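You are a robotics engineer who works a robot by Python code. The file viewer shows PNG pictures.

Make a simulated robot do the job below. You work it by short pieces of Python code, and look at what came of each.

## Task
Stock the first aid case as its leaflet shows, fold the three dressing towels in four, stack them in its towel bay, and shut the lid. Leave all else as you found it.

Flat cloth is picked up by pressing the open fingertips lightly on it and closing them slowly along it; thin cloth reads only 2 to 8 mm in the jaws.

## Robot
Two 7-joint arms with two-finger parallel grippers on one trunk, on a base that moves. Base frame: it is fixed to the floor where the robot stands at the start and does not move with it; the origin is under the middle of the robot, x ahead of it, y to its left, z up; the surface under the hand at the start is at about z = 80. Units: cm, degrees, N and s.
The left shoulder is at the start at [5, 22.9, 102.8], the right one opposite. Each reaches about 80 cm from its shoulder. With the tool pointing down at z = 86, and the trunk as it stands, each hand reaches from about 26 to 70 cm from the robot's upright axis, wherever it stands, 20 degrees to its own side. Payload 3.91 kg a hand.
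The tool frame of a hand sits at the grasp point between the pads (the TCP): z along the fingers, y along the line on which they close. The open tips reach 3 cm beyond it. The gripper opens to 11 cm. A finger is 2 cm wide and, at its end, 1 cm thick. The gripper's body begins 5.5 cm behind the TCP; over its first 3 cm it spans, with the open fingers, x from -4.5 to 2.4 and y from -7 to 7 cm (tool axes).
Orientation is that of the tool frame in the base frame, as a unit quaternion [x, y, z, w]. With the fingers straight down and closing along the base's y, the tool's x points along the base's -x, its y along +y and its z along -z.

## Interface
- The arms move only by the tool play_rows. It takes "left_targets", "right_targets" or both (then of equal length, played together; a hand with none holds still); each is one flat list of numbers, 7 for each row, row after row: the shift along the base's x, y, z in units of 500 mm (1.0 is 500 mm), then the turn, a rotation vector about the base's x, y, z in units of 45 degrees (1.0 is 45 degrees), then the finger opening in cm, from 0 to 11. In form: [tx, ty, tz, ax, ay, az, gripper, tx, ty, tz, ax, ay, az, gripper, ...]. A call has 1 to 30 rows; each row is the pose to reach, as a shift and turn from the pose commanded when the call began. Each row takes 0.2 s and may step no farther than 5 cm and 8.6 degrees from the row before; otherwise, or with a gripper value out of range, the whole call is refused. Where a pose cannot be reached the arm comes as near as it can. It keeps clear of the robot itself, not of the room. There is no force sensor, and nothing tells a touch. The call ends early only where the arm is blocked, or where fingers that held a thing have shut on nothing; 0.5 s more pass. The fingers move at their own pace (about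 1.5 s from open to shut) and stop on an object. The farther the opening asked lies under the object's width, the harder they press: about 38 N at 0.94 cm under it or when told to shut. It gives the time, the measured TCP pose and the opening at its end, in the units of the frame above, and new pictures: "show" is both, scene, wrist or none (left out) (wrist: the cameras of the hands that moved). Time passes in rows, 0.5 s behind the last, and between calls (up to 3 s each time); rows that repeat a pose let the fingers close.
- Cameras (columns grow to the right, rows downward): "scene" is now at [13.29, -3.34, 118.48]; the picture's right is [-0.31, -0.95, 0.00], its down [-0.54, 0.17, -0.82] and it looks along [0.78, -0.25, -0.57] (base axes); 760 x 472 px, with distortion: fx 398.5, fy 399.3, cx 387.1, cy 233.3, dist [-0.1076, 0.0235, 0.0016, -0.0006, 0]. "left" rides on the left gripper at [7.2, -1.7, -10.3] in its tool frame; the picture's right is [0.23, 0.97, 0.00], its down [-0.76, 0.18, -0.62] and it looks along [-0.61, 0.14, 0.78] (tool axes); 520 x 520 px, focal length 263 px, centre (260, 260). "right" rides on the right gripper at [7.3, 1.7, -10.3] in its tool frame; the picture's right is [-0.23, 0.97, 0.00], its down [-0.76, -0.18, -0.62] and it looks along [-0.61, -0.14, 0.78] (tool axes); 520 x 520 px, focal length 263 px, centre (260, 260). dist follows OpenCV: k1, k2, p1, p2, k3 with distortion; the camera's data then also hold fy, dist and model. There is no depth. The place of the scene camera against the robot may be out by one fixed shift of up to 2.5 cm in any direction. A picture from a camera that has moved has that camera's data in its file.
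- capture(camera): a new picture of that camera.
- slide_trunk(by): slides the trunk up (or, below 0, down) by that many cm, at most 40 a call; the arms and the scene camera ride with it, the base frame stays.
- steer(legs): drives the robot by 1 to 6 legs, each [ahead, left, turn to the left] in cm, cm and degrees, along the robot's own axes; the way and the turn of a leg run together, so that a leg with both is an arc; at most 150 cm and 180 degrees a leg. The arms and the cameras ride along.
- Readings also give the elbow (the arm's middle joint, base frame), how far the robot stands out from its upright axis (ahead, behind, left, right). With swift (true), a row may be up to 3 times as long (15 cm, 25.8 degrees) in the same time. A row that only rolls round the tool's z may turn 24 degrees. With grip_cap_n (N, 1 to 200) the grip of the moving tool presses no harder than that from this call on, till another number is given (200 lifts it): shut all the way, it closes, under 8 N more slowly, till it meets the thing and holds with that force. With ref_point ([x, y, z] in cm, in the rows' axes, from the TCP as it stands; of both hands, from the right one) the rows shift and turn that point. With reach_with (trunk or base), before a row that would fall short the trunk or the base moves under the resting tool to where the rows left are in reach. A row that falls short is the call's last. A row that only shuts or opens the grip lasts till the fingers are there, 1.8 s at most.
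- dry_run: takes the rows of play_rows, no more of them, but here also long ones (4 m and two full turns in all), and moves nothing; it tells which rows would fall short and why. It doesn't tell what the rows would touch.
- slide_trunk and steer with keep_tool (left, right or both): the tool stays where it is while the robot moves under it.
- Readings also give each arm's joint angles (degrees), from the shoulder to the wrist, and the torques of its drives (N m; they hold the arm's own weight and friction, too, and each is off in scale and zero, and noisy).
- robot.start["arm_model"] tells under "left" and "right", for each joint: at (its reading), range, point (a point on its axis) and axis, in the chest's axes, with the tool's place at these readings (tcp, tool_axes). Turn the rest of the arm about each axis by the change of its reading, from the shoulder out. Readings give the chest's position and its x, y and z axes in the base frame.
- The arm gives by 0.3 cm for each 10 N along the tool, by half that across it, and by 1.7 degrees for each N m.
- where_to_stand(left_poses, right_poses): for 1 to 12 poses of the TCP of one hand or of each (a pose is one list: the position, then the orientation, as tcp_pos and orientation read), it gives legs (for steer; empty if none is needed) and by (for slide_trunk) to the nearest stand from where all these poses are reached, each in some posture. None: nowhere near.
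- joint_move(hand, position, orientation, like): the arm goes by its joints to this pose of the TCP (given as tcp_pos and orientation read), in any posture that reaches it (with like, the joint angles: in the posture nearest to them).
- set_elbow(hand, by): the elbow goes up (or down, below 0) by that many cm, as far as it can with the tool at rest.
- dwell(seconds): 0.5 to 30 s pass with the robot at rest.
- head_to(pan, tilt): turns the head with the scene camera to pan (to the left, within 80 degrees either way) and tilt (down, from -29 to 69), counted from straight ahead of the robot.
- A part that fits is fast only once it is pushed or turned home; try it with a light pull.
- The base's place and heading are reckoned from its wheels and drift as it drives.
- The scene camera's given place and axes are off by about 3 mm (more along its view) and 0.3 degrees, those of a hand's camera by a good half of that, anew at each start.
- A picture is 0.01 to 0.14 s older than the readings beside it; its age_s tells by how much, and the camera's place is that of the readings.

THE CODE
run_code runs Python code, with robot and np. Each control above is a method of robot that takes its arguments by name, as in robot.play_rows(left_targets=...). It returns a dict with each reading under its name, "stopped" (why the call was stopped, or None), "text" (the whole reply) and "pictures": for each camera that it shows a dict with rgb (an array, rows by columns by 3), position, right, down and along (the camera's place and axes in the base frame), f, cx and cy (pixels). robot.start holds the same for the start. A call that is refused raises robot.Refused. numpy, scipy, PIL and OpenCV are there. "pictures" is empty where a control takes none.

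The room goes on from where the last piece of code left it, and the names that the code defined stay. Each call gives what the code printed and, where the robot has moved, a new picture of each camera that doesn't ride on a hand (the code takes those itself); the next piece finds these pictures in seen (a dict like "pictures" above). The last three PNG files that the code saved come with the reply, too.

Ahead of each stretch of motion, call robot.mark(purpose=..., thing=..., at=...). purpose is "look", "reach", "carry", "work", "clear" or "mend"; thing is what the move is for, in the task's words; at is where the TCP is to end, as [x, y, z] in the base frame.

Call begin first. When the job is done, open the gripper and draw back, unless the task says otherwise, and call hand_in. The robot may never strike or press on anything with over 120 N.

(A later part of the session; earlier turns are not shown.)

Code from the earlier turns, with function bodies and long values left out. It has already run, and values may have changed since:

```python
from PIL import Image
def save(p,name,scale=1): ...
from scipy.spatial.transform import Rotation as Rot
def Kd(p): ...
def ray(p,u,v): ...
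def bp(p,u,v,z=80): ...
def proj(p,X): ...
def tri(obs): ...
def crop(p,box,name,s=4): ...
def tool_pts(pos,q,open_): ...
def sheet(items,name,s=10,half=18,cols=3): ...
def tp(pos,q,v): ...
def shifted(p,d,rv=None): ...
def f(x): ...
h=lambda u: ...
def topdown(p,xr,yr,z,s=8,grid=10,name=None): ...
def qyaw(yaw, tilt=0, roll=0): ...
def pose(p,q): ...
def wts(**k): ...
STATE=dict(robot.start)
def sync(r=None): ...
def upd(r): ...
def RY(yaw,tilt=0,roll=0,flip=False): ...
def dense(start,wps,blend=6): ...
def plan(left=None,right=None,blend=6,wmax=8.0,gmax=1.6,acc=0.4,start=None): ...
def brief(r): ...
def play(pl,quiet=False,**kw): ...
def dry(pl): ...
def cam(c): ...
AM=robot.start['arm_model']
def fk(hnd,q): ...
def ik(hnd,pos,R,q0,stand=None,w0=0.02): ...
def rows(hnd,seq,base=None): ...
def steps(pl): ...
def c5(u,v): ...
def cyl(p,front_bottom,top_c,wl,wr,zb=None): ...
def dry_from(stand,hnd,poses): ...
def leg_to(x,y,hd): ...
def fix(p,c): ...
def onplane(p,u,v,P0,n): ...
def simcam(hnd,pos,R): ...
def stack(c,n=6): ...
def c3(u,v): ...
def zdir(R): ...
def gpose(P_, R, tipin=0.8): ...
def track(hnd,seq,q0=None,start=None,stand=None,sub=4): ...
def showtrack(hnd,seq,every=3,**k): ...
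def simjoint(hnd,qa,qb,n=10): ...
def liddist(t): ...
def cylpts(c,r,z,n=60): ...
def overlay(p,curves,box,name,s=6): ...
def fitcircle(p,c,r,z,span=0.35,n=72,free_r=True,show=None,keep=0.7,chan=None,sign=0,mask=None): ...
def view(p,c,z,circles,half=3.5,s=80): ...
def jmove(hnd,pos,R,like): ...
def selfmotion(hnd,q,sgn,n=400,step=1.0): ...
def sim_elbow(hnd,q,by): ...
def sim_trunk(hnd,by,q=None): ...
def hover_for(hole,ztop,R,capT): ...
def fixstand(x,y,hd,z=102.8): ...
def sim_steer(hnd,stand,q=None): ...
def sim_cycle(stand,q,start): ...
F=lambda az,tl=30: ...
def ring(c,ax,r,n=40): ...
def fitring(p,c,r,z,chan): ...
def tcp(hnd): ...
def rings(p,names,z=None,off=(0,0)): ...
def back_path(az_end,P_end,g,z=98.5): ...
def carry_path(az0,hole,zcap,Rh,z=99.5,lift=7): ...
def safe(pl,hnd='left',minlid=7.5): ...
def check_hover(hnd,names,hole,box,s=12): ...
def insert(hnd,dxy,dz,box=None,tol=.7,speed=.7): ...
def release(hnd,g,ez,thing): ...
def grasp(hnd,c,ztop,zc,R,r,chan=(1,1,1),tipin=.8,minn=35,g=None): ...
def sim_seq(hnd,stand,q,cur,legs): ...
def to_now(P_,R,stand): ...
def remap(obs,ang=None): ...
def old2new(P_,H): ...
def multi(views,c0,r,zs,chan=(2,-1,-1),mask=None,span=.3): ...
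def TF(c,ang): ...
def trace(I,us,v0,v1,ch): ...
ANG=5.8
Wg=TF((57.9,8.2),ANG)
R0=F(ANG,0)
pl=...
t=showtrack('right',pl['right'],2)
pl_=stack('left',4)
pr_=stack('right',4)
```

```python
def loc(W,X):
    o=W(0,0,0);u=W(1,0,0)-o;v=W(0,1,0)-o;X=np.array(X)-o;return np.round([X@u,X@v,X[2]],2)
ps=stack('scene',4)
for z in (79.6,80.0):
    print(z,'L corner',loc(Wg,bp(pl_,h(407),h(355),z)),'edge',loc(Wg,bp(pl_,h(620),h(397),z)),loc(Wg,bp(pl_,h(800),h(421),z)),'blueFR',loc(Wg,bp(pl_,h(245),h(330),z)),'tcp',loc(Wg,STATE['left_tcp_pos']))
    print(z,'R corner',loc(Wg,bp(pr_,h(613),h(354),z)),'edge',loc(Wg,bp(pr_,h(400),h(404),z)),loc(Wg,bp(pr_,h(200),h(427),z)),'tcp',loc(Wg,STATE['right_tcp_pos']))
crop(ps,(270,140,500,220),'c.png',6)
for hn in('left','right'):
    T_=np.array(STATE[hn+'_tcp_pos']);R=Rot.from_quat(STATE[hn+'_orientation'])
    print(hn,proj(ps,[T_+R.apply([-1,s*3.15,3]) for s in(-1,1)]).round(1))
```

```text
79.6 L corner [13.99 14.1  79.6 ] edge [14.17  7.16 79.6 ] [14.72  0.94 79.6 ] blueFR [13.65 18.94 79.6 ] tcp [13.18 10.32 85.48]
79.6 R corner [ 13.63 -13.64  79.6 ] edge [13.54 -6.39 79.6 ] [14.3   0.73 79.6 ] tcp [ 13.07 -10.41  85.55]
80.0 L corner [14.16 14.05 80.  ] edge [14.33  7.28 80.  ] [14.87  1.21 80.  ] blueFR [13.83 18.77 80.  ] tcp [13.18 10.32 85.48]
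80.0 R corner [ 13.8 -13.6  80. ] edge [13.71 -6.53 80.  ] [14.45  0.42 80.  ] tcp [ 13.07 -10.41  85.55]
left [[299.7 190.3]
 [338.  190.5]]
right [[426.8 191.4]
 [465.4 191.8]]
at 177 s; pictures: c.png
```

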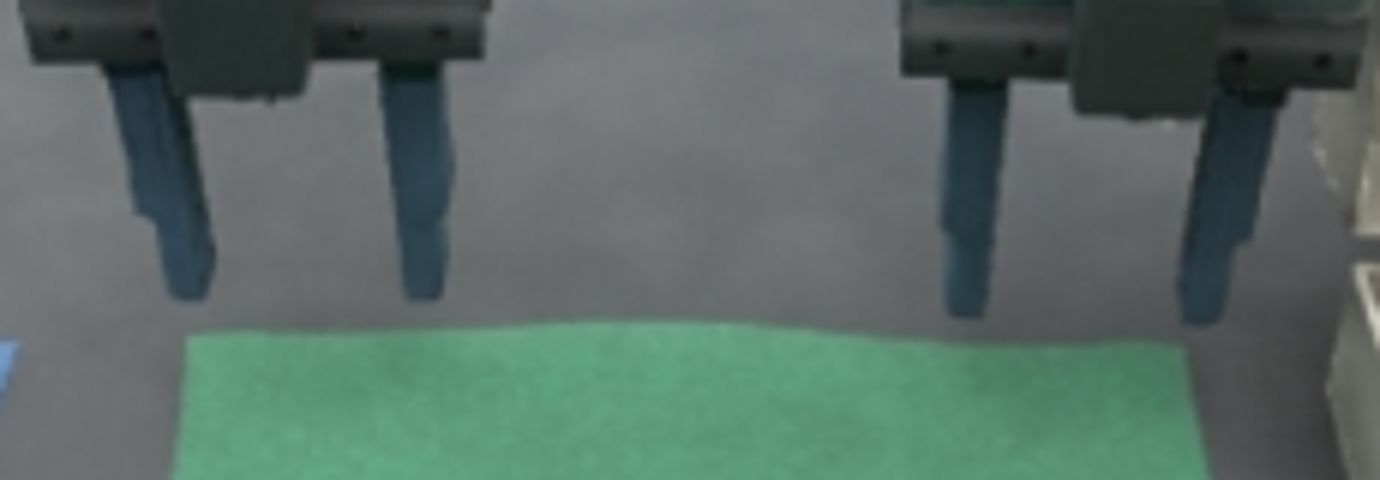

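```python
tq0={hn:np.array(STATE[hn+'_joint torques']) for hn in('left','right')}
pl=plan(left=[(Wg(13.0,10.25,82.45),R0,5.3,1.2)],right=[(Wg(12.7,-9.8,82.85),R0,5.3,1.2)])
play(pl)
for hn in('left','right'): print(hn,tq0[hn],STATE[hn+'_joint torques'])
pl_=stack('left',4);pr_=stack('right',4)
def duo(name='lr.png',box=(110,110,410,330),s=2.6,n=4):
    global pl_,pr_
    pl_=stack('left',n);pr_=stack('right',n)
    ims=[Image.fromarray(q['rgb']).crop(box) for q in(pl_,pr_)];w,hh=int(ims[0].width*s),int(ims[0].height*s)
    o=Image.new('RGB',(2*w,hh))
    for i,m in enumerate(ims): o.paste(m.resize((w,hh),Image.BICUBIC),(i*w,0))
    o.save(name)
duo();ps=stack('scene',4);crop(ps,(270,150,500,230),'c.png',6)
```

```text
rows 4
t=178.0 stopped=None
 left: [69.88, 19.69, 82.91] err [ 0.08 -0.02  0.46] rot 0.4 open 5.31 J [84.7, 3.7, -102.3, 33.9, -82.7, 78.4, 29.4] elb [42.09, 29.6, 107.5]
 right: [71.6, -0.35, 83.49] err [ 0.07 -0.08  0.64] rot 0.5 open 5.29 J [81.7, 6.7, -90.2, 39.3, -94.8, 82.7, 33.7] elb [47.31, -17.59, 106.29]
 base [8.98, 2.75, 6.5] chest [8.91, 2.7, 110.8]
left [16.64 -0.84  3.67 -0.45  0.21 -0.18  0.09] [13.8, -2.12, 2.34, -0.17, 0.36, -0.34, 0.08]
right [17.18  0.37  3.55  0.58 -0.03  0.05 -0.06] [10.8, -1.37, 1.81, 0.55, 0.51, -0.23, -0.02]
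at 178 s; pictures: scene, lr.png, c.png
```

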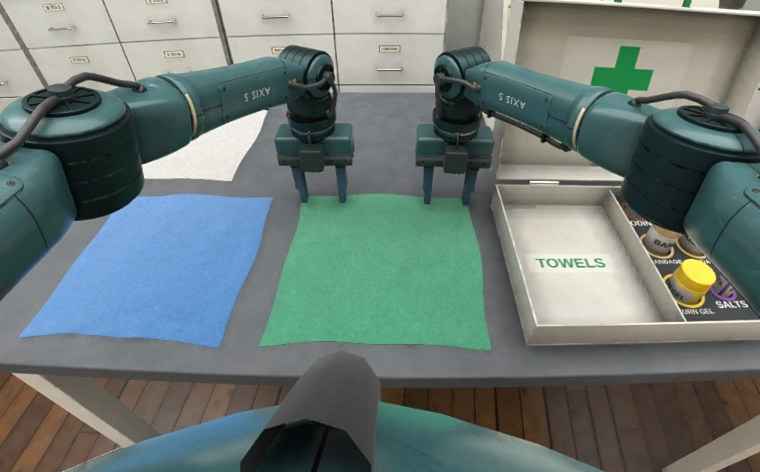

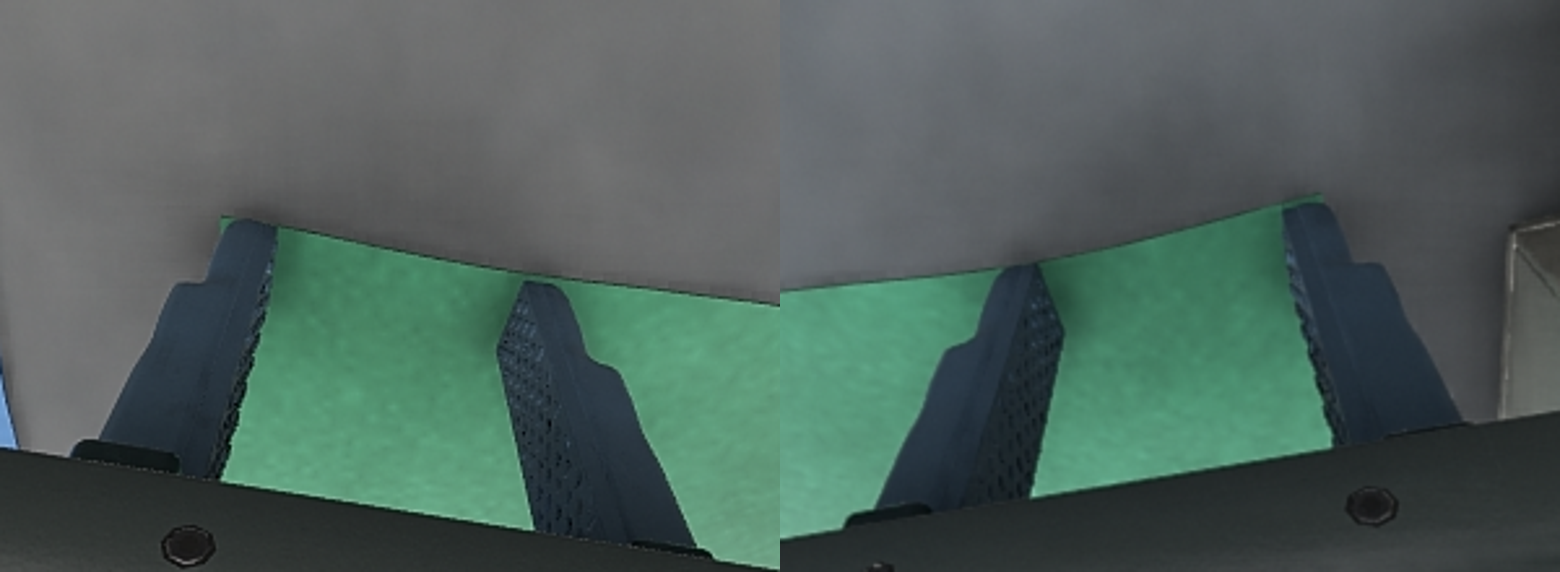

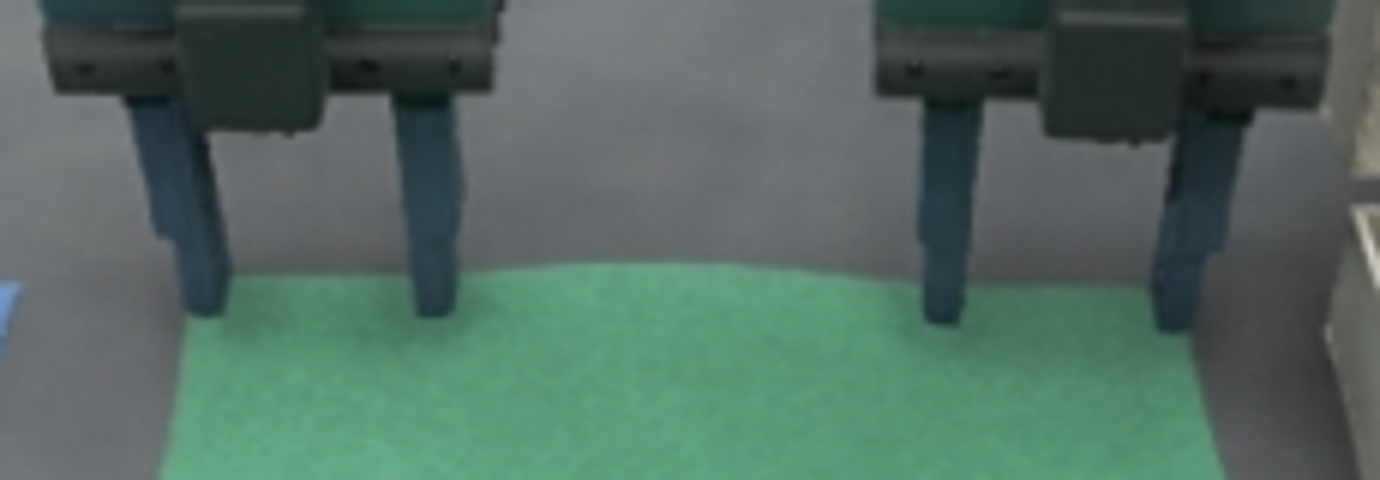

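```python
robot.mark(purpose="work", thing="green dressing towel, pinch far corners", at=list(Wg(13.0,8.1,82.5)))
gs=[4.7,4.1,3.5,2.9,2.3,1.7,1.1,0.5,0,0]
L=[];R_=[]
for i,g in enumerate(gs):
    f=min(1,(5.3-g)/4.9)
    L.append((Wg(13.0,10.25-2.2*f,82.45),R0,g));R_.append((Wg(12.7,-9.8+2.2*f,83.1),R0,g))
play({'left':L,'right':R_})
duo();ps=stack('scene',4);crop(ps,(270,150,500,260),'c.png',6)
```

```text
rows 10
t=180.7 stopped=None
 left: [70.12, 17.5, 82.91] err [ 0.1  -0.02  0.46] rot 0.4 open 0.23 J [84.3, -0.4, -102.0, 29.5, -82.5, 78.9, 28.9] elb [42.2, 27.38, 107.19]
 right: [71.3, 1.91, 83.51] err [-0.   -0.01  0.41] rot 0.5 open 0.23 J [81.8, 2.6, -90.3, 35.2, -94.7, 82.9, 33.7] elb [47.1, -15.29, 106.32]
 base [8.98, 2.75, 6.5] chest [8.92, 2.7, 110.77]
at 181 s; pictures: scene, lr.png, c.png
```

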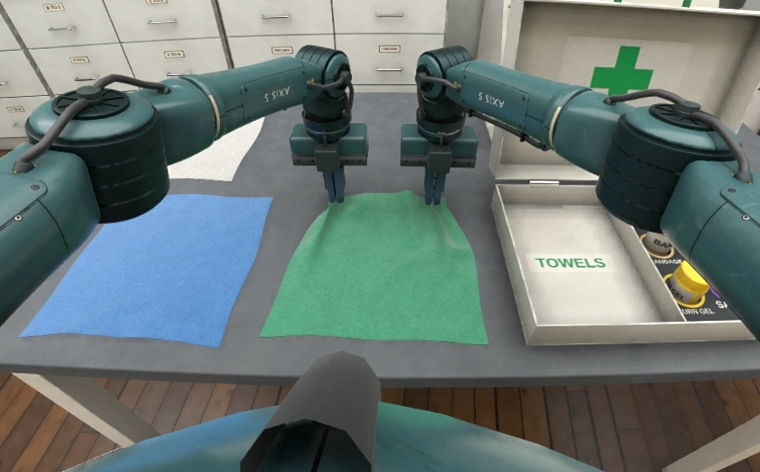

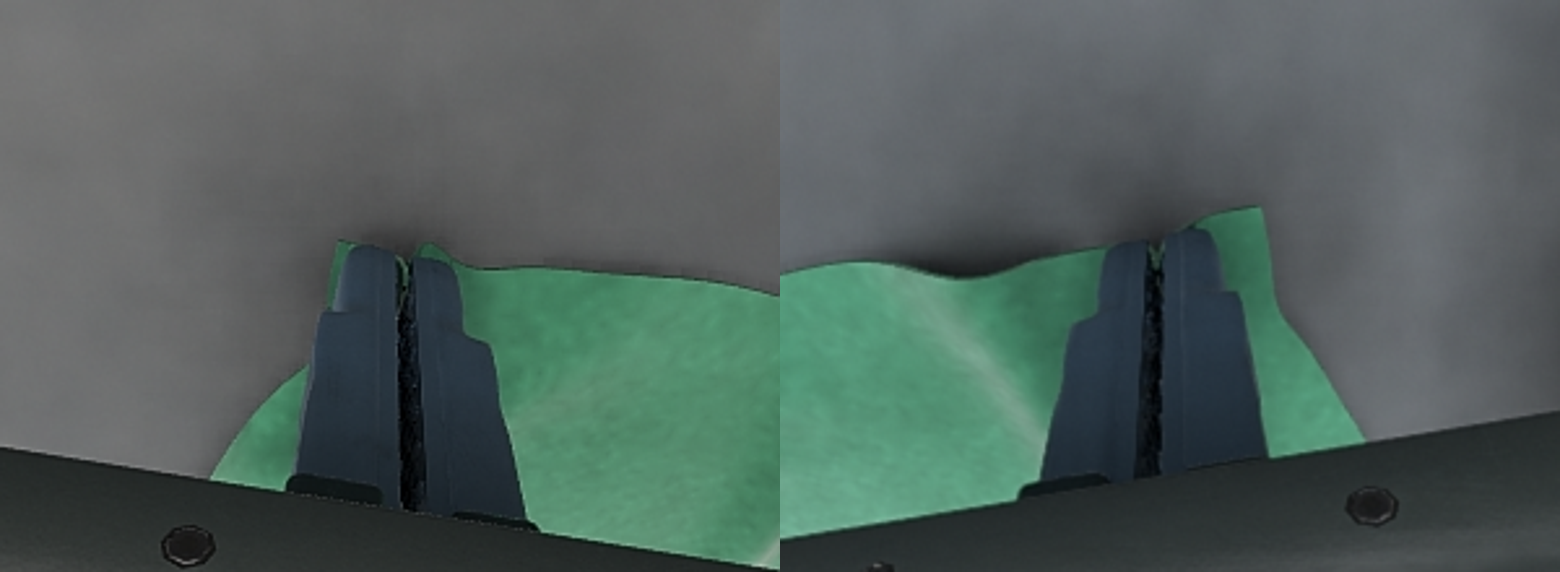

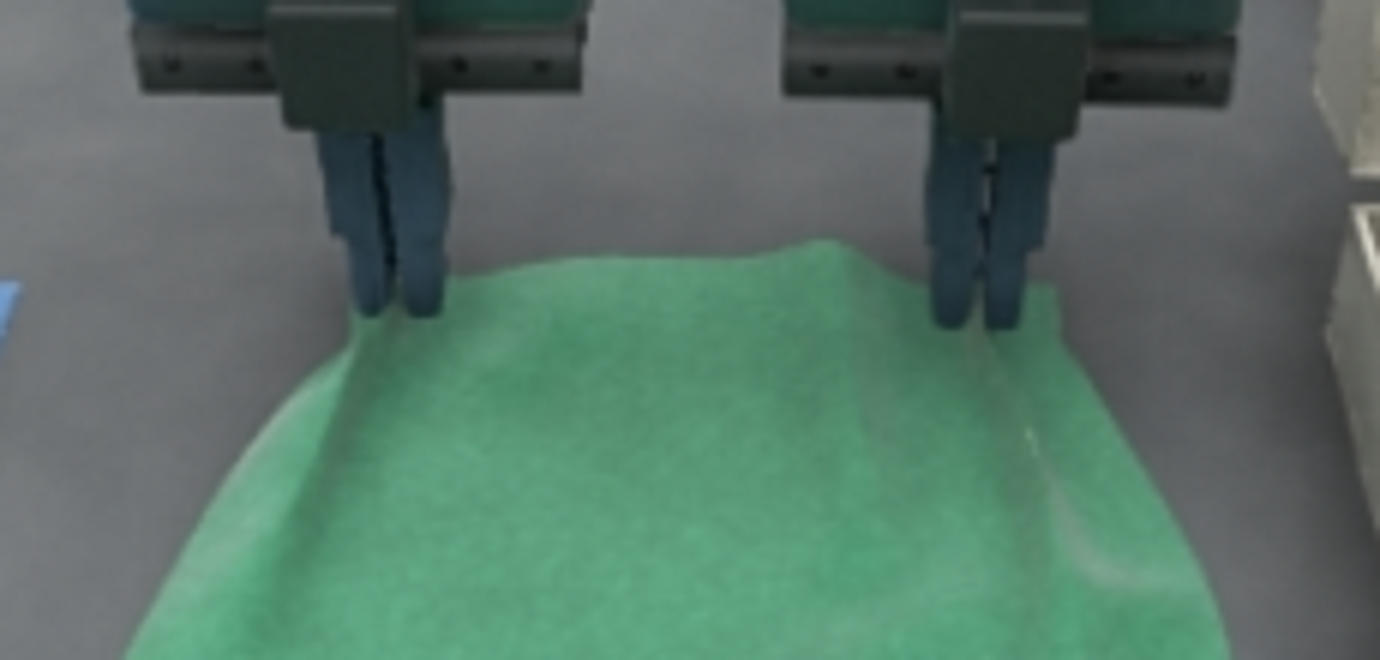

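```python
def tipw(W,a,b,z,tilt,g=0,sp=None,az=None):
    R=F(ANG if az is None else az,tilt);return (gpose(W(a,b,z),R,0),R,g)+((sp,) if sp else ())
robot.mark(purpose="work", thing="green dressing towel, first fold", at=list(Wg(-14,9,84)))
pl=plan(left=[tipw(Wg,10.5,8.9,86,8,0,2.2),tipw(Wg,1,9.0,90.6,25,0,2.2)],right=[tipw(Wg,10.3,-8.4,86.5,8,0,2.2),tipw(Wg,0.8,-8.6,91,25,0,2.2)])
safe(pl,'left');safe(pl,'right',6.5)
play(pl)
duo(box=(60,60,460,340),s=2);ps=stack('scene',4);crop(ps,(220,100,540,380),'c.png',4)
```

```text
model end q [ 104.   30. -107.  109. -107.   72.   82.] elb [ 37.  43. 117.] elb zmin 108 lid 27.8 maxerr 0.02 every row is in reach
model end q [  92.   32.  -92.  110. -113.   84.   80.] elb [ 45. -31. 112.] elb zmin 107 lid 12.1 maxerr 0.02 every row is in reach
rows 10
t=183.2 stopped=None
 left: [56.85, 17.13, 93.45] err [0.13 0.   0.13] rot 0.2 open 0.23 J [105.5, 30.0, -108.4, 108.8, -105.9, 70.8, 82.3] elb [36.59, 42.9, 117.71]
 right: [58.29, -0.42, 93.71] err [-0.01 -0.02 -0.01] rot 0.4 open 0.23 J [91.6, 31.9, -91.7, 109.8, -113.4, 84.0, 79.9] elb [45.52, -30.9, 111.61]
 base [8.98, 2.75, 6.5] chest [9.02, 2.75, 110.88]
at 183 s; pictures: scene, lr.png, c.png
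```

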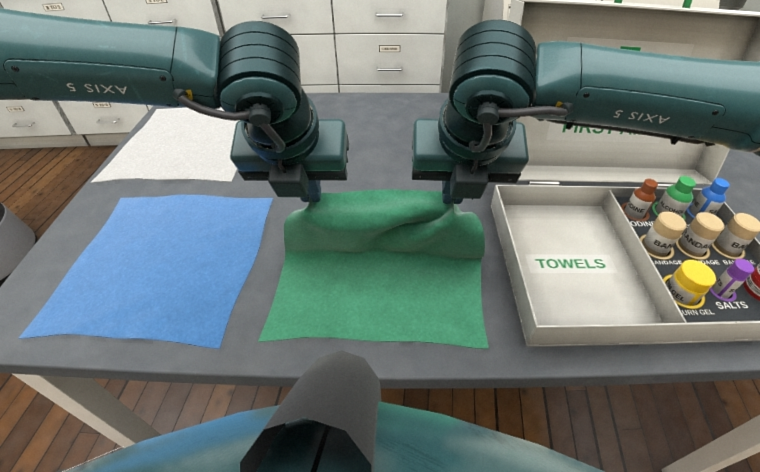

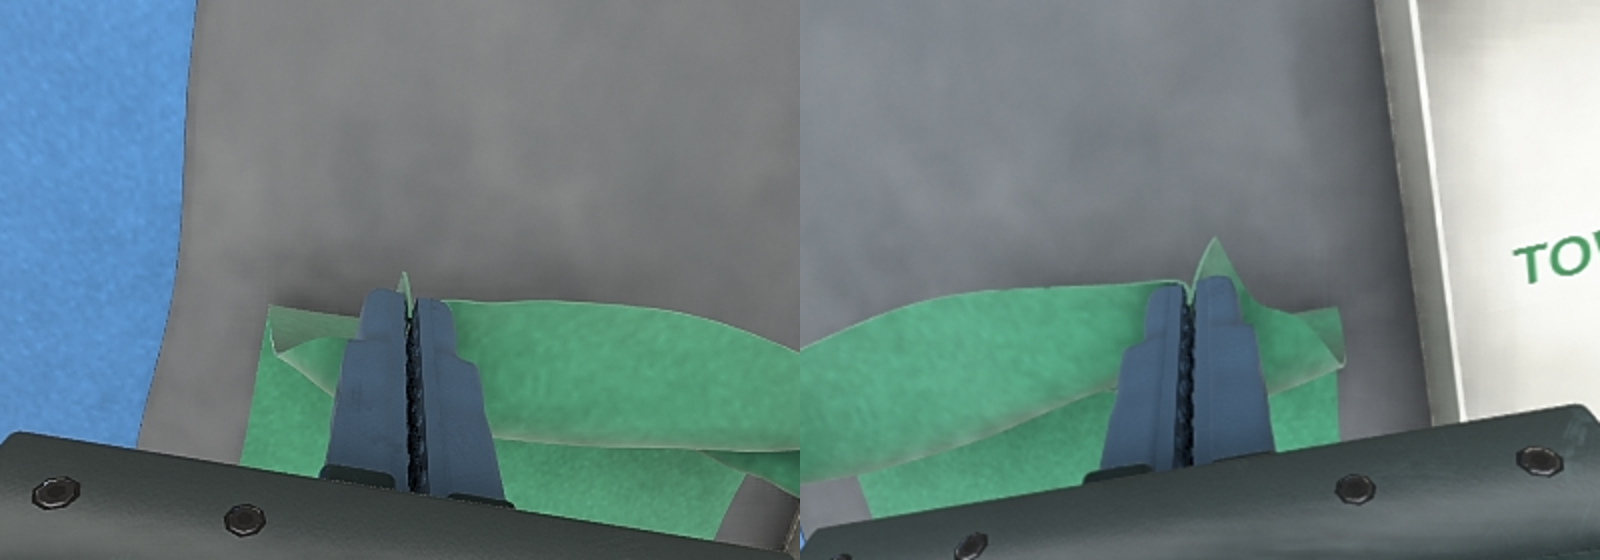

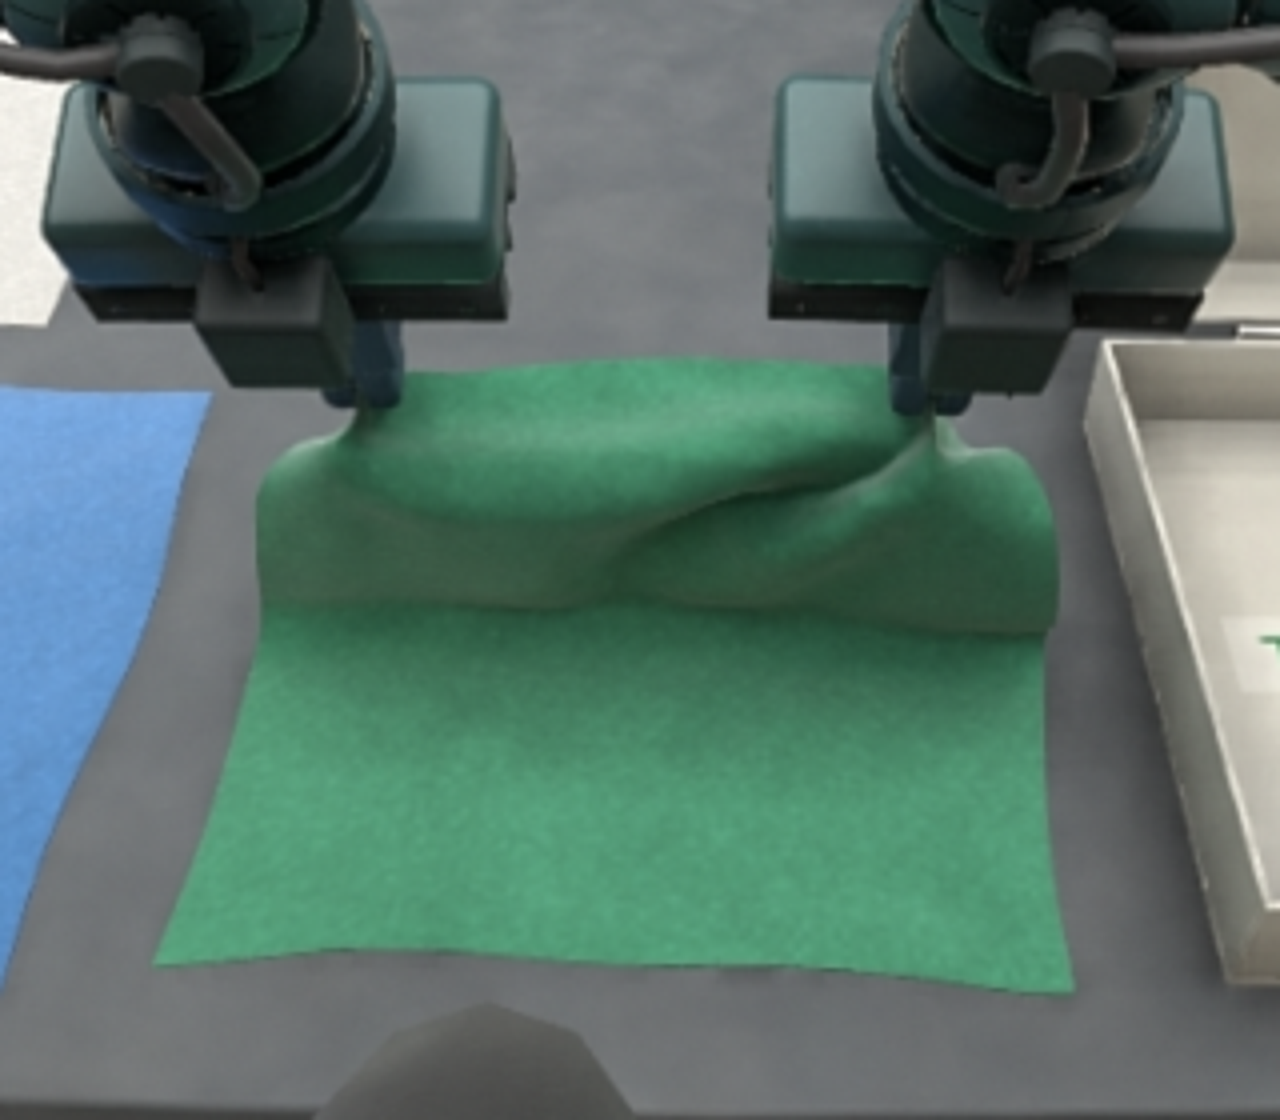

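```python
print(AM['left']['range'],AM['right']['range'],STATE['stands out'])
ps=stack('scene',4)
print('NL',loc(Wg,bp(ps,220+155/4-.4,100+965/4-.4,79.8)),'NR',loc(Wg,bp(ps,220+1074/4-.4,100+993/4-.4,79.8)))
for tl,daz in ((50,0),(60,0),(70,0),(60,12),(70,12),(80,15)):
    pl=plan(left=[tipw(Wg,-6,9.4,89,(25+tl)/2+5,0,2.2,ANG-daz/2),tipw(Wg,-12.5,9.6,82,tl,0,2.2,ANG-daz)],right=[tipw(Wg,-6,-9,89.3,(25+tl)/2+5,0,2.2,ANG+daz/2),tipw(Wg,-12.5,-9.2,82.3,tl,0,2.2,ANG+daz)])
    print(tl,daz)
    for hn in('left','right'):
        t=track(hn,pl[hn]);print('  ',hn,t[-1][0].round(),'elb',t[-1][1][3].round(),'maxerr',round(max(a[2] for a in t),2))
    print('  ',dry(pl)[:400])
```

```text
[[-66.0, 170.0], [-23.0, 147.0], [-147.0, 147.0], [2.0, 144.0], [-164.0, 164.0], [-115.0, 115.0], [-172.0, 172.0]] [[-66.0, 170.0], [-23.0, 147.0], [-147.0, 147.0], [2.0, 144.0], [-164.0, 164.0], [-115.0, 115.0], [-172.0, 172.0]] [54.0, 30.0, 43.0, 44.0]
NL [-13.71  14.77  79.8 ] NR [-14.22 -13.52  79.8 ]
50 0
   left [  89.   22. -129.  140. -162.   99.  130.] elb [ 39.  39. 109.] maxerr 0.02
   right [  82.   24. -122.  139. -164.  103.  124.] elb [ 46. -27. 106.] maxerr 0.02
   every row is in reach
60 0
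   left [  96.    4. -144.  138. -162.  105.  153.] elb [ 42.  30. 112.] maxerr 0.0
   right [  92.    7. -139.  138. -164.  108.  147.] elb [ 48. -19. 110.] maxerr 0.0
   every row is in reach
70 0
   left [  91.    0. -145.  135. -164.  114.  153.] elb [ 42.  29. 110.] maxerr 1.59
   right [  92.   -2. -146.  134. -163.  115.  156.] elb [ 47. -14. 110.] maxerr 0.94
   left hand would fall short: row 9, 10 (row 9: joint 3, 5 at its end (1 is at the shoulder); short by 0.8 cm and 1.0 degrees; another posture of the arm reaches the last pose; with reach_with the robot looks for a place from which the rows are in reach)
right hand would fall short: row 10 (row 10: joint 3, 5, 6 at its end (1 is at the shoulder); short by 0.7 cm and 1.0 degrees; another posture of t
60 12
   left [ 102.    3. -146.  141. -163.   97.  149.] elb [ 42.  30. 116.] maxerr 2.52
   right [  96.   11. -137.  141. -163.  100.  138.] elb [ 48. -20. 113.] maxerr 3.04
   left hand would fall short: row 8, 9, 10 (row 8: joint 3, 4, 5 at its end (1 is at the shoulder); short by 1.6 cm and 2.0 degrees; another posture of the arm reaches the last pose; with reach_with the robot looks for a place from which the rows are in reach)
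right hand would fall short: row 8, 9, 10 (row 8: joint 3, 4, 5 at its end (1 is at the shoulder); short by 0.4 cm and 1.0 degrees; another p
70 12
   left [  96.   -2. -146.  138. -164.  110.  151.] elb [ 42.  28. 112.] maxerr 4.18
   right [  96.   -4. -147.  138. -164.  111.  154.] elb [ 47. -13. 112.] maxerr 4.23
   left hand would fall short: row 7, 8, 9, 10 (row 7: joint 3, 5 at its end (1 is at the shoulder); short by 1.8 cm and 3.0 degrees; another posture of the arm reaches the last pose; with reach_with the robot looks for a place from which the rows are in reach)
right hand would fall short: row 7, 8, 9, 10 (row 7: joint 3, 5 at its end (1 is at the shoulder); short by 0.7 cm and 1.0 degrees; another p
80 15
   left [  95.   -7. -146.  136. -161.  115.  155.] elb [ 42.  25. 112.] maxerr 7.0
   right [  95.   -6. -147.  135. -164.  115.  155.] elb [ 47. -12. 112.] maxerr 5.91
   left hand would fall short: row 6, 7, 8, 9, 10 (row 6: joint 3, 5 at its end (1 is at the shoulder); short by 1.8 cm and 5.0 degrees; another posture of the arm reaches the last pose; with reach_with the robot looks for a place from which the rows are in reach)
right hand would fall short: row 6, 7, 8, 9, 10 (row 6: joint 3, 5 at its end (1 is at the shoulder); short by 1.0 cm and 3.0 degrees; ano
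at 183 s; pictures: scene
```

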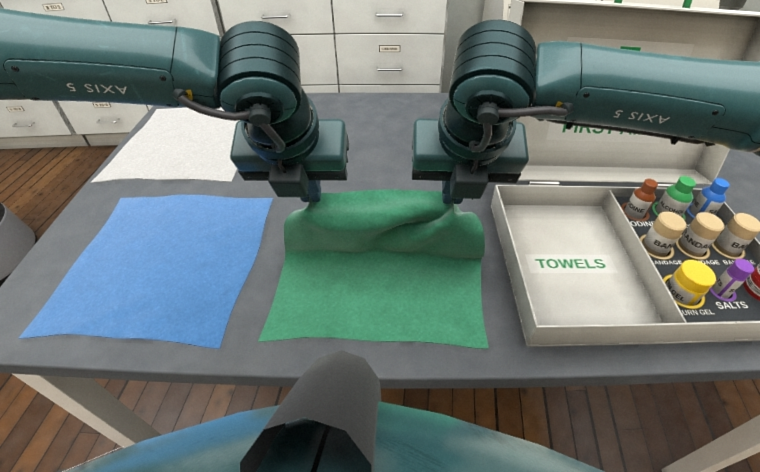

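```python
pl=plan(left=[tipw(Wg,-6.5,9.5,88.5,43,0,2.2),tipw(Wg,-12,9.7,82.6,55,0,2.2)],right=[tipw(Wg,-6.7,-8.7,88.8,43,0,2.2),tipw(Wg,-12.4,-8.7,82.8,55,0,2.2)])
safe(pl,'left');safe(pl,'right',6.5)
play(pl)
pl_=stack('left',4);pr_=stack('right',4);save(pl_,'l.png',2);save(pr_,'r.png',2)
```

```text
model end q [  93.   15. -136.  140. -164.  101.  139.] elb [ 41.  36. 111.] elb zmin 110 lid 39.1 maxerr 0.0 every row is in reach
model end q [  88.   16. -130.  139. -163.  106.  135.] elb [ 47. -23. 108.] elb zmin 105 lid 28.7 maxerr 0.0 every row is in reach
rows 10
t=185.7 stopped=None
 left: [42.62, 16.39, 84.44] err [0.08 0.   0.12] rot 0.3 open 0.23 J [93.3, 15.7, -135.2, 139.6, -163.5, 100.9, 138.1] elb [40.6, 36.48, 111.11]
 right: [43.98, -1.91, 84.55] err [-0.02  0.05  0.03] rot 0.2 open 0.23 J [87.4, 16.3, -129.5, 139.0, -163.7, 105.7, 134.1] elb [47.27, -23.19, 108.18]
 base [8.98, 2.75, 6.5] chest [9.01, 2.76, 110.83]
at 186 s; pictures: scene, l.png, r.png
```

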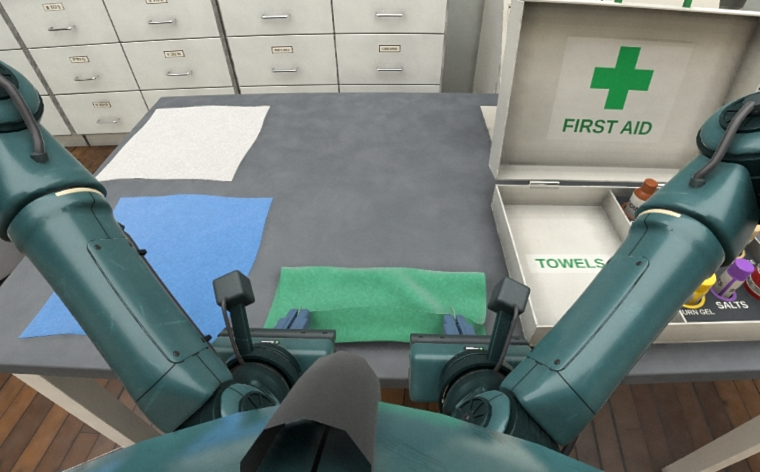

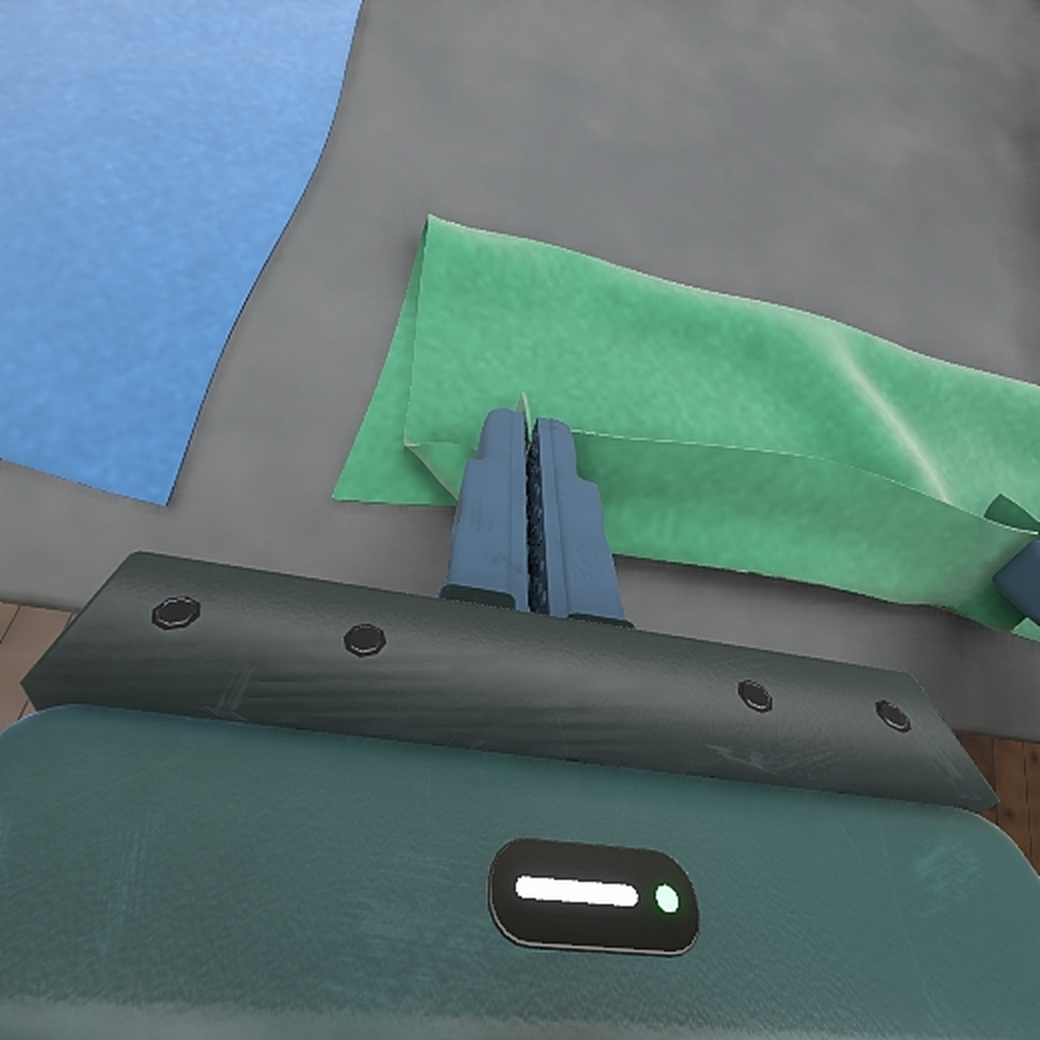

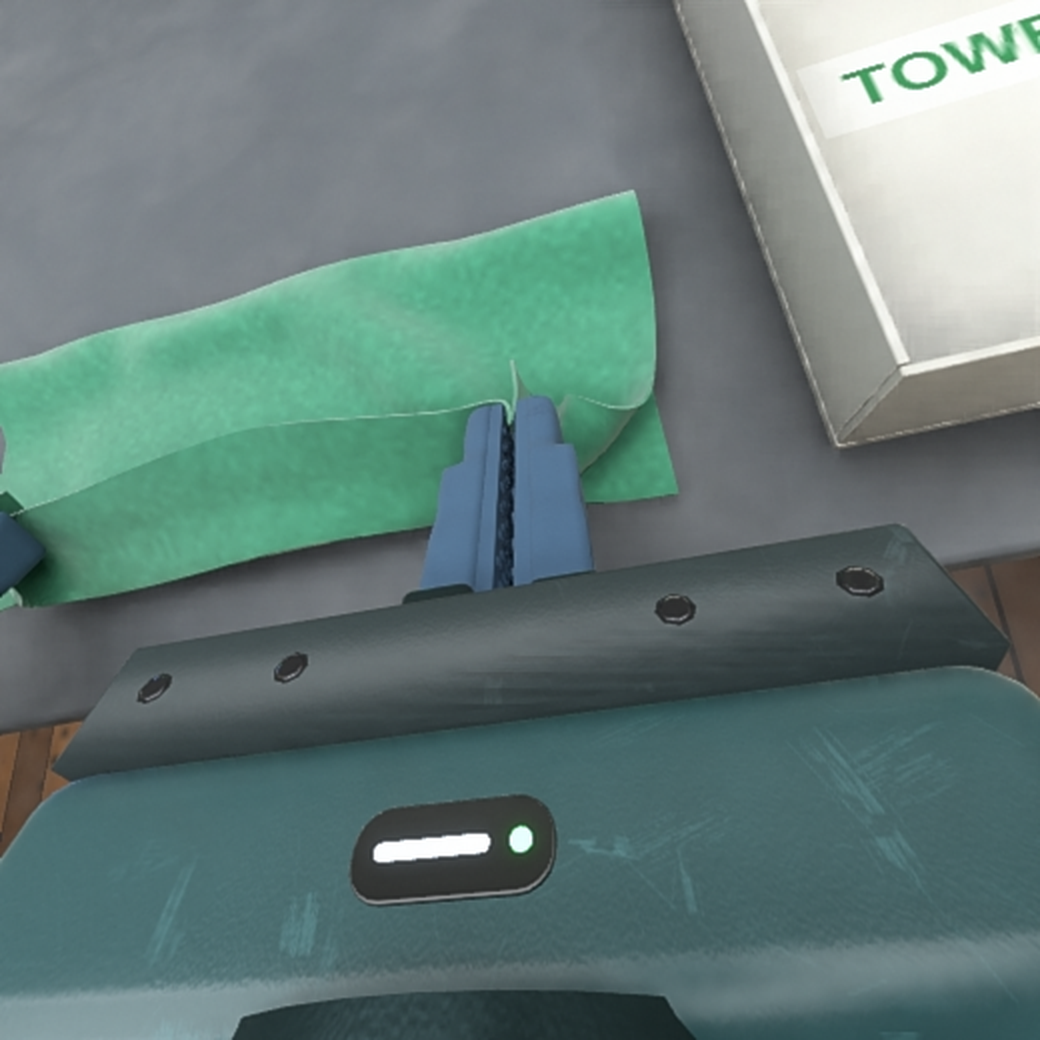

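```python
print('spineL',loc(Wg,bp(pl_,h(429),h(215),80.5)),'NL',loc(Wg,bp(pl_,h(333),h(498),79.8)),'bulge',loc(Wg,bp(pl_,h(720),h(567),81)))
print('spineR',loc(Wg,bp(pr_,h(634),h(191),80.8)),'NR',loc(Wg,bp(pr_,h(678),h(493),80.1)),'bulge',loc(Wg,bp(pr_,h(300),h(551),81.3)))
ps=stack('scene',6);crop(ps,(250,250,510,360),'c.png',6)
# free edge: intersect views
for u,v in((600,433),(720,443),(820,453),(900,480)):
    for z in(82,83,84,85):
        X=bp(pl_,h(u),h(v),z);print((u,v),z,loc(Wg,X),(proj(pr_,X+[0,.5,.3])[0]*2).round(),end=' | ')
    print()
```

```text
spineL [-2.38 13.97 80.5 ] NL [-13.51  14.99  79.8 ] bulge [-13.86   2.4   81.  ]
spineR [ -2.78 -13.85  80.8 ] NR [-14.18 -13.07  80.1 ] bulge [-14.2   -0.77  81.3 ]
(600, 433) 82 [-10.52   7.14  82.  ] [ 64. 482.] | (600, 433) 83 [-11.06   7.43  83.  ] [ 24. 489.] | (600, 433) 84 [-11.6    7.73  84.  ] [-21. 497.] | (600, 433) 85 [-12.14   8.02  85.  ] [-72. 505.] | 
(720, 443) 82 [-9.98  3.06 82.  ] [167. 446.] | (720, 443) 83 [-10.56   3.64  83.  ] [125. 453.] | (720, 443) 84 [-11.13   4.21  84.  ] [ 77. 461.] | (720, 443) 85 [-11.71   4.79  85.  ] [ 23. 471.] | 
(820, 453) 82 [-9.55 -0.62 82.  ] [263. 413.] | (820, 453) 83 [-10.16   0.21  83.  ] [219. 421.] | (820, 453) 84 [-10.77   1.04  84.  ] [169. 430.] | (820, 453) 85 [-11.37   1.87  85.  ] [113. 440.] | 
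(900, 480) 82 [-9.93 -3.69 82.  ] [348. 404.] | (900, 480) 83 [-10.51  -2.65  83.  ] [302. 412.] | (900, 480) 84 [-11.08  -1.61  84.  ] [249. 421.] | (900, 480) 85 [-11.66  -0.56  85.  ] [189. 432.] |
at 186 s; pictures: c.png
```

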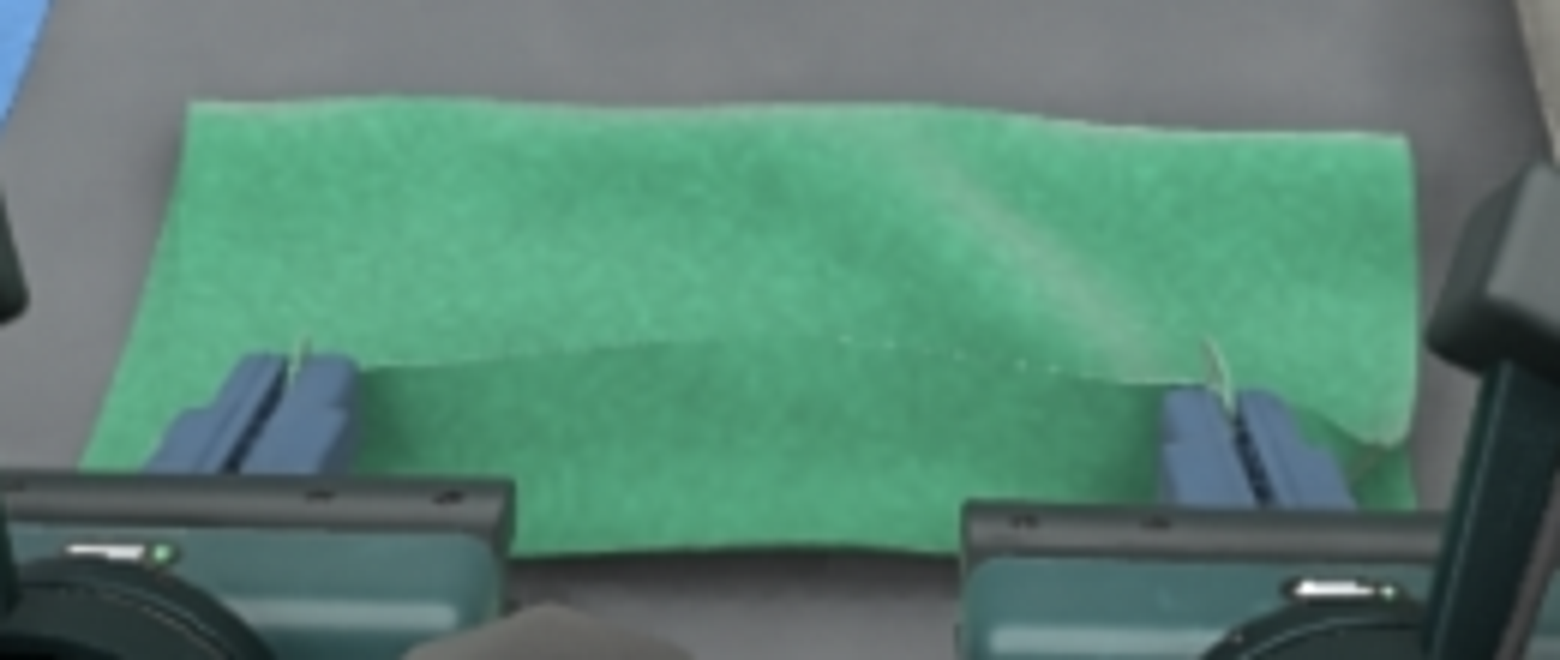

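```python
robot.mark(purpose="mend", thing="green dressing towel, crease to the middle", at=list(Wg(-1,9,93.5)))
pl=plan(left=[tipw(Wg,-8.5,9.6,89.5,57,0,2.4),tipw(Wg,-3,9.5,94.2,60,0,2.4),tipw(Wg,1.8,9.5,92.2,62,0,2.0)],right=[tipw(Wg,-8.9,-8.7,89.7,57,0,2.4),tipw(Wg,-3.4,-8.7,94.4,60,0,2.4),tipw(Wg,1.4,-8.7,92.4,62,0,2.0)],blend=3)
safe(pl,'left');safe(pl,'right',6.5)
play(pl)
duo(box=(60,60,460,340),s=2);ps=stack('scene',4);crop(ps,(220,130,540,380),'c.png',4)
```

```text
model end q [ 109.   25. -127.  127. -156.   79.  122.] elb [ 37.  41. 119.] elb zmin 112 lid 43.9 maxerr 0.02 every row is in reach
model end q [ 103.   27. -120.  127. -156.   85.  117.] elb [ 46. -29. 116.] elb zmin 109 lid 30.3 maxerr 0.02 every row is in reach
rows 10
t=188.3 stopped=None
 left: [56.18, 17.63, 93.68] err [0.08 0.06 0.07] rot 0.2 open 0.23 J [109.3, 25.6, -127.2, 126.6, -155.8, 78.9, 121.7] elb [37.28, 41.11, 119.08]
 right: [57.52, -0.51, 93.87] err [-0.02  0.07  0.06] rot 0.2 open 0.23 J [103.3, 26.7, -120.3, 126.9, -155.9, 85.2, 117.1] elb [45.81, -28.6, 116.3]
 base [8.98, 2.75, 6.5] chest [9.01, 2.73, 110.76]
at 189 s; pictures: scene, lr.png, c.png
```

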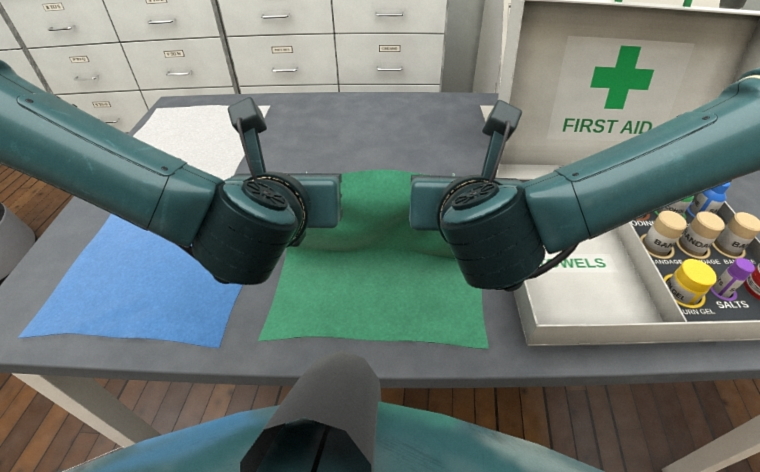

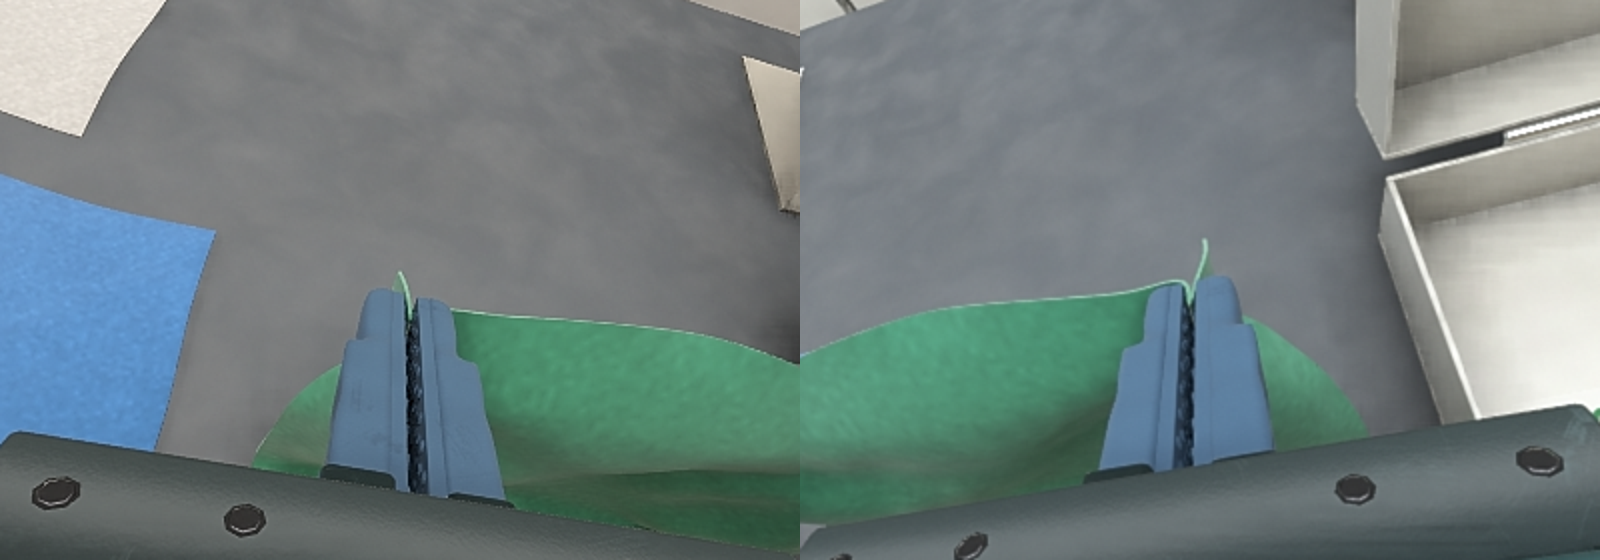

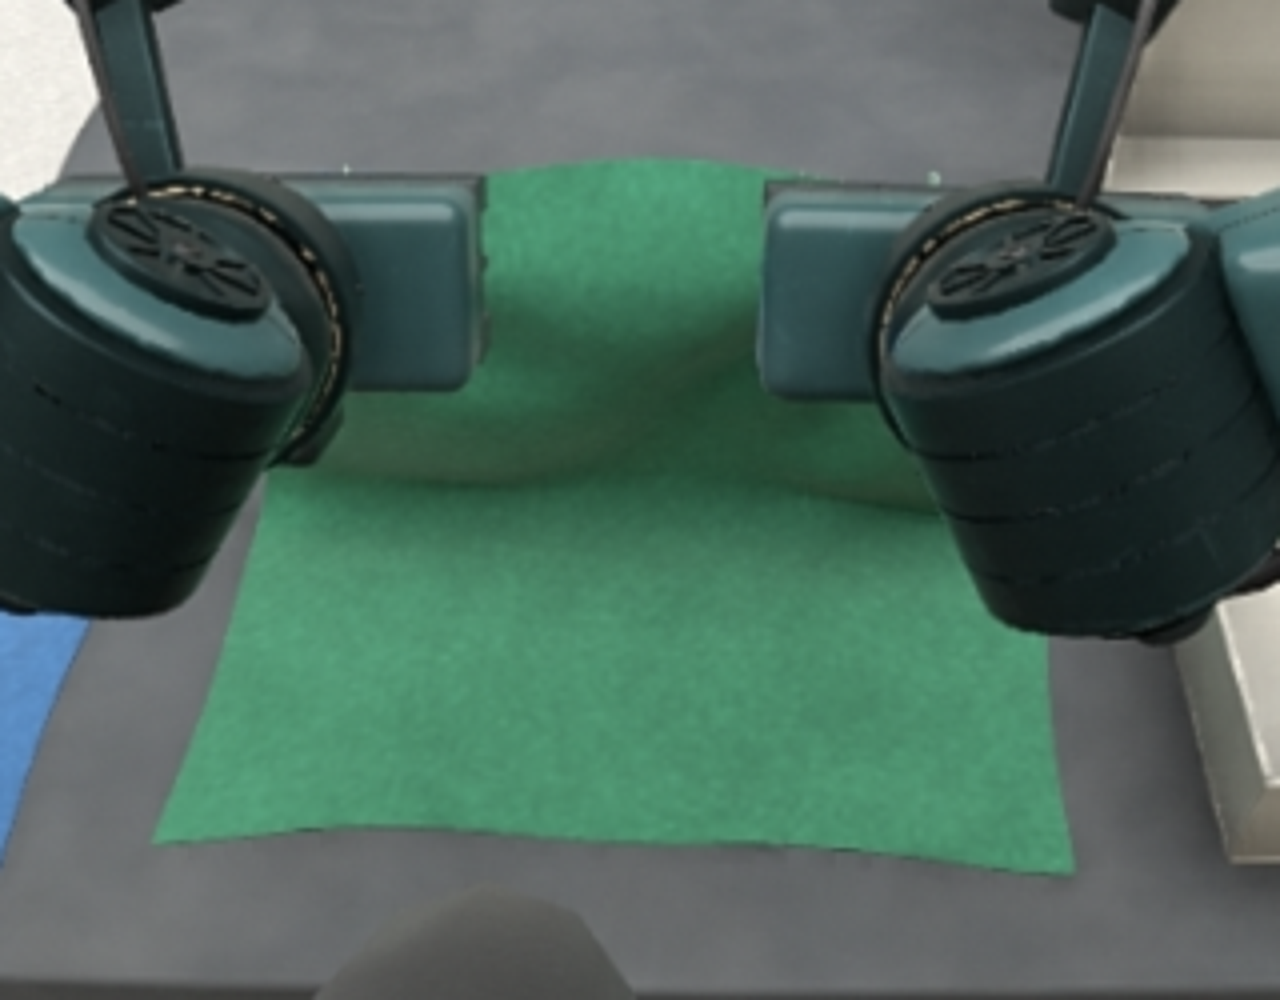

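```python
robot.mark(purpose="work", thing="green dressing towel, first fold", at=list(Wg(-9.5,9.6,85.6)))
for tl in (75,70,66):
    pl=plan(left=[tipw(Wg,-2,9.6,89.2,(62+tl)/2,0,2),tipw(Wg,-7,9.7,84.8,tl,0,2)],right=[tipw(Wg,-2.4,-8.7,89.4,(62+tl)/2,0,2),tipw(Wg,-7.5,-8.7,85.0,tl,0,2)])
    d=dry(pl);print(tl,d[:200])
    if d.startswith('every'):break
safe(pl,'left');safe(pl,'right',6.5)
play(pl)
pl_=stack('left',4);pr_=stack('right',4);save(pl_,'l.png',2);save(pr_,'r.png',2)
```

```text
75 left hand would fall short: row 6, 7, 8 (row 6: joint 3, 5 at its end (1 is at the shoulder); short by 1.0 cm and 1.0 degrees; another posture of the arm reaches the last pose; with reach_with the rob
70 left hand would fall short: row 8 (row 8: joint 3, 5 at its end (1 is at the shoulder); short by 0.9 cm and 1.0 degrees; another posture of the arm reaches the last pose; with reach_with the robot loo
66 every row is in reach
model end q [ 104.    5. -146.  134. -163.   99.  152.] elb [ 42.  31. 117.] elb zmin 117 lid 44.4 maxerr 0.02 every row is in reach
model end q [  99.    8. -140.  134. -164.  103.  146.] elb [ 47. -19. 114.] elb zmin 114 lid 30.6 maxerr 0.02 every row is in reach
rows 8
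t=190.5 stopped=None
 left: [47.33, 16.88, 86.1] err [0.1  0.01 0.08] rot 0.2 open 0.23 J [103.5, 5.3, -145.5, 134.0, -163.8, 99.1, 151.2] elb [41.51, 31.19, 116.39]
 right: [48.57, -1.48, 86.19] err [-0.02  0.01 -0.03] rot 0.4 open 0.23 J [98.7, 7.9, -139.7, 133.9, -163.7, 103.3, 145.3] elb [47.53, -18.9, 113.9]
 base [8.98, 2.75, 6.5] chest [9.02, 2.73, 110.75]
at 191 s; pictures: scene, l.png, r.png
```

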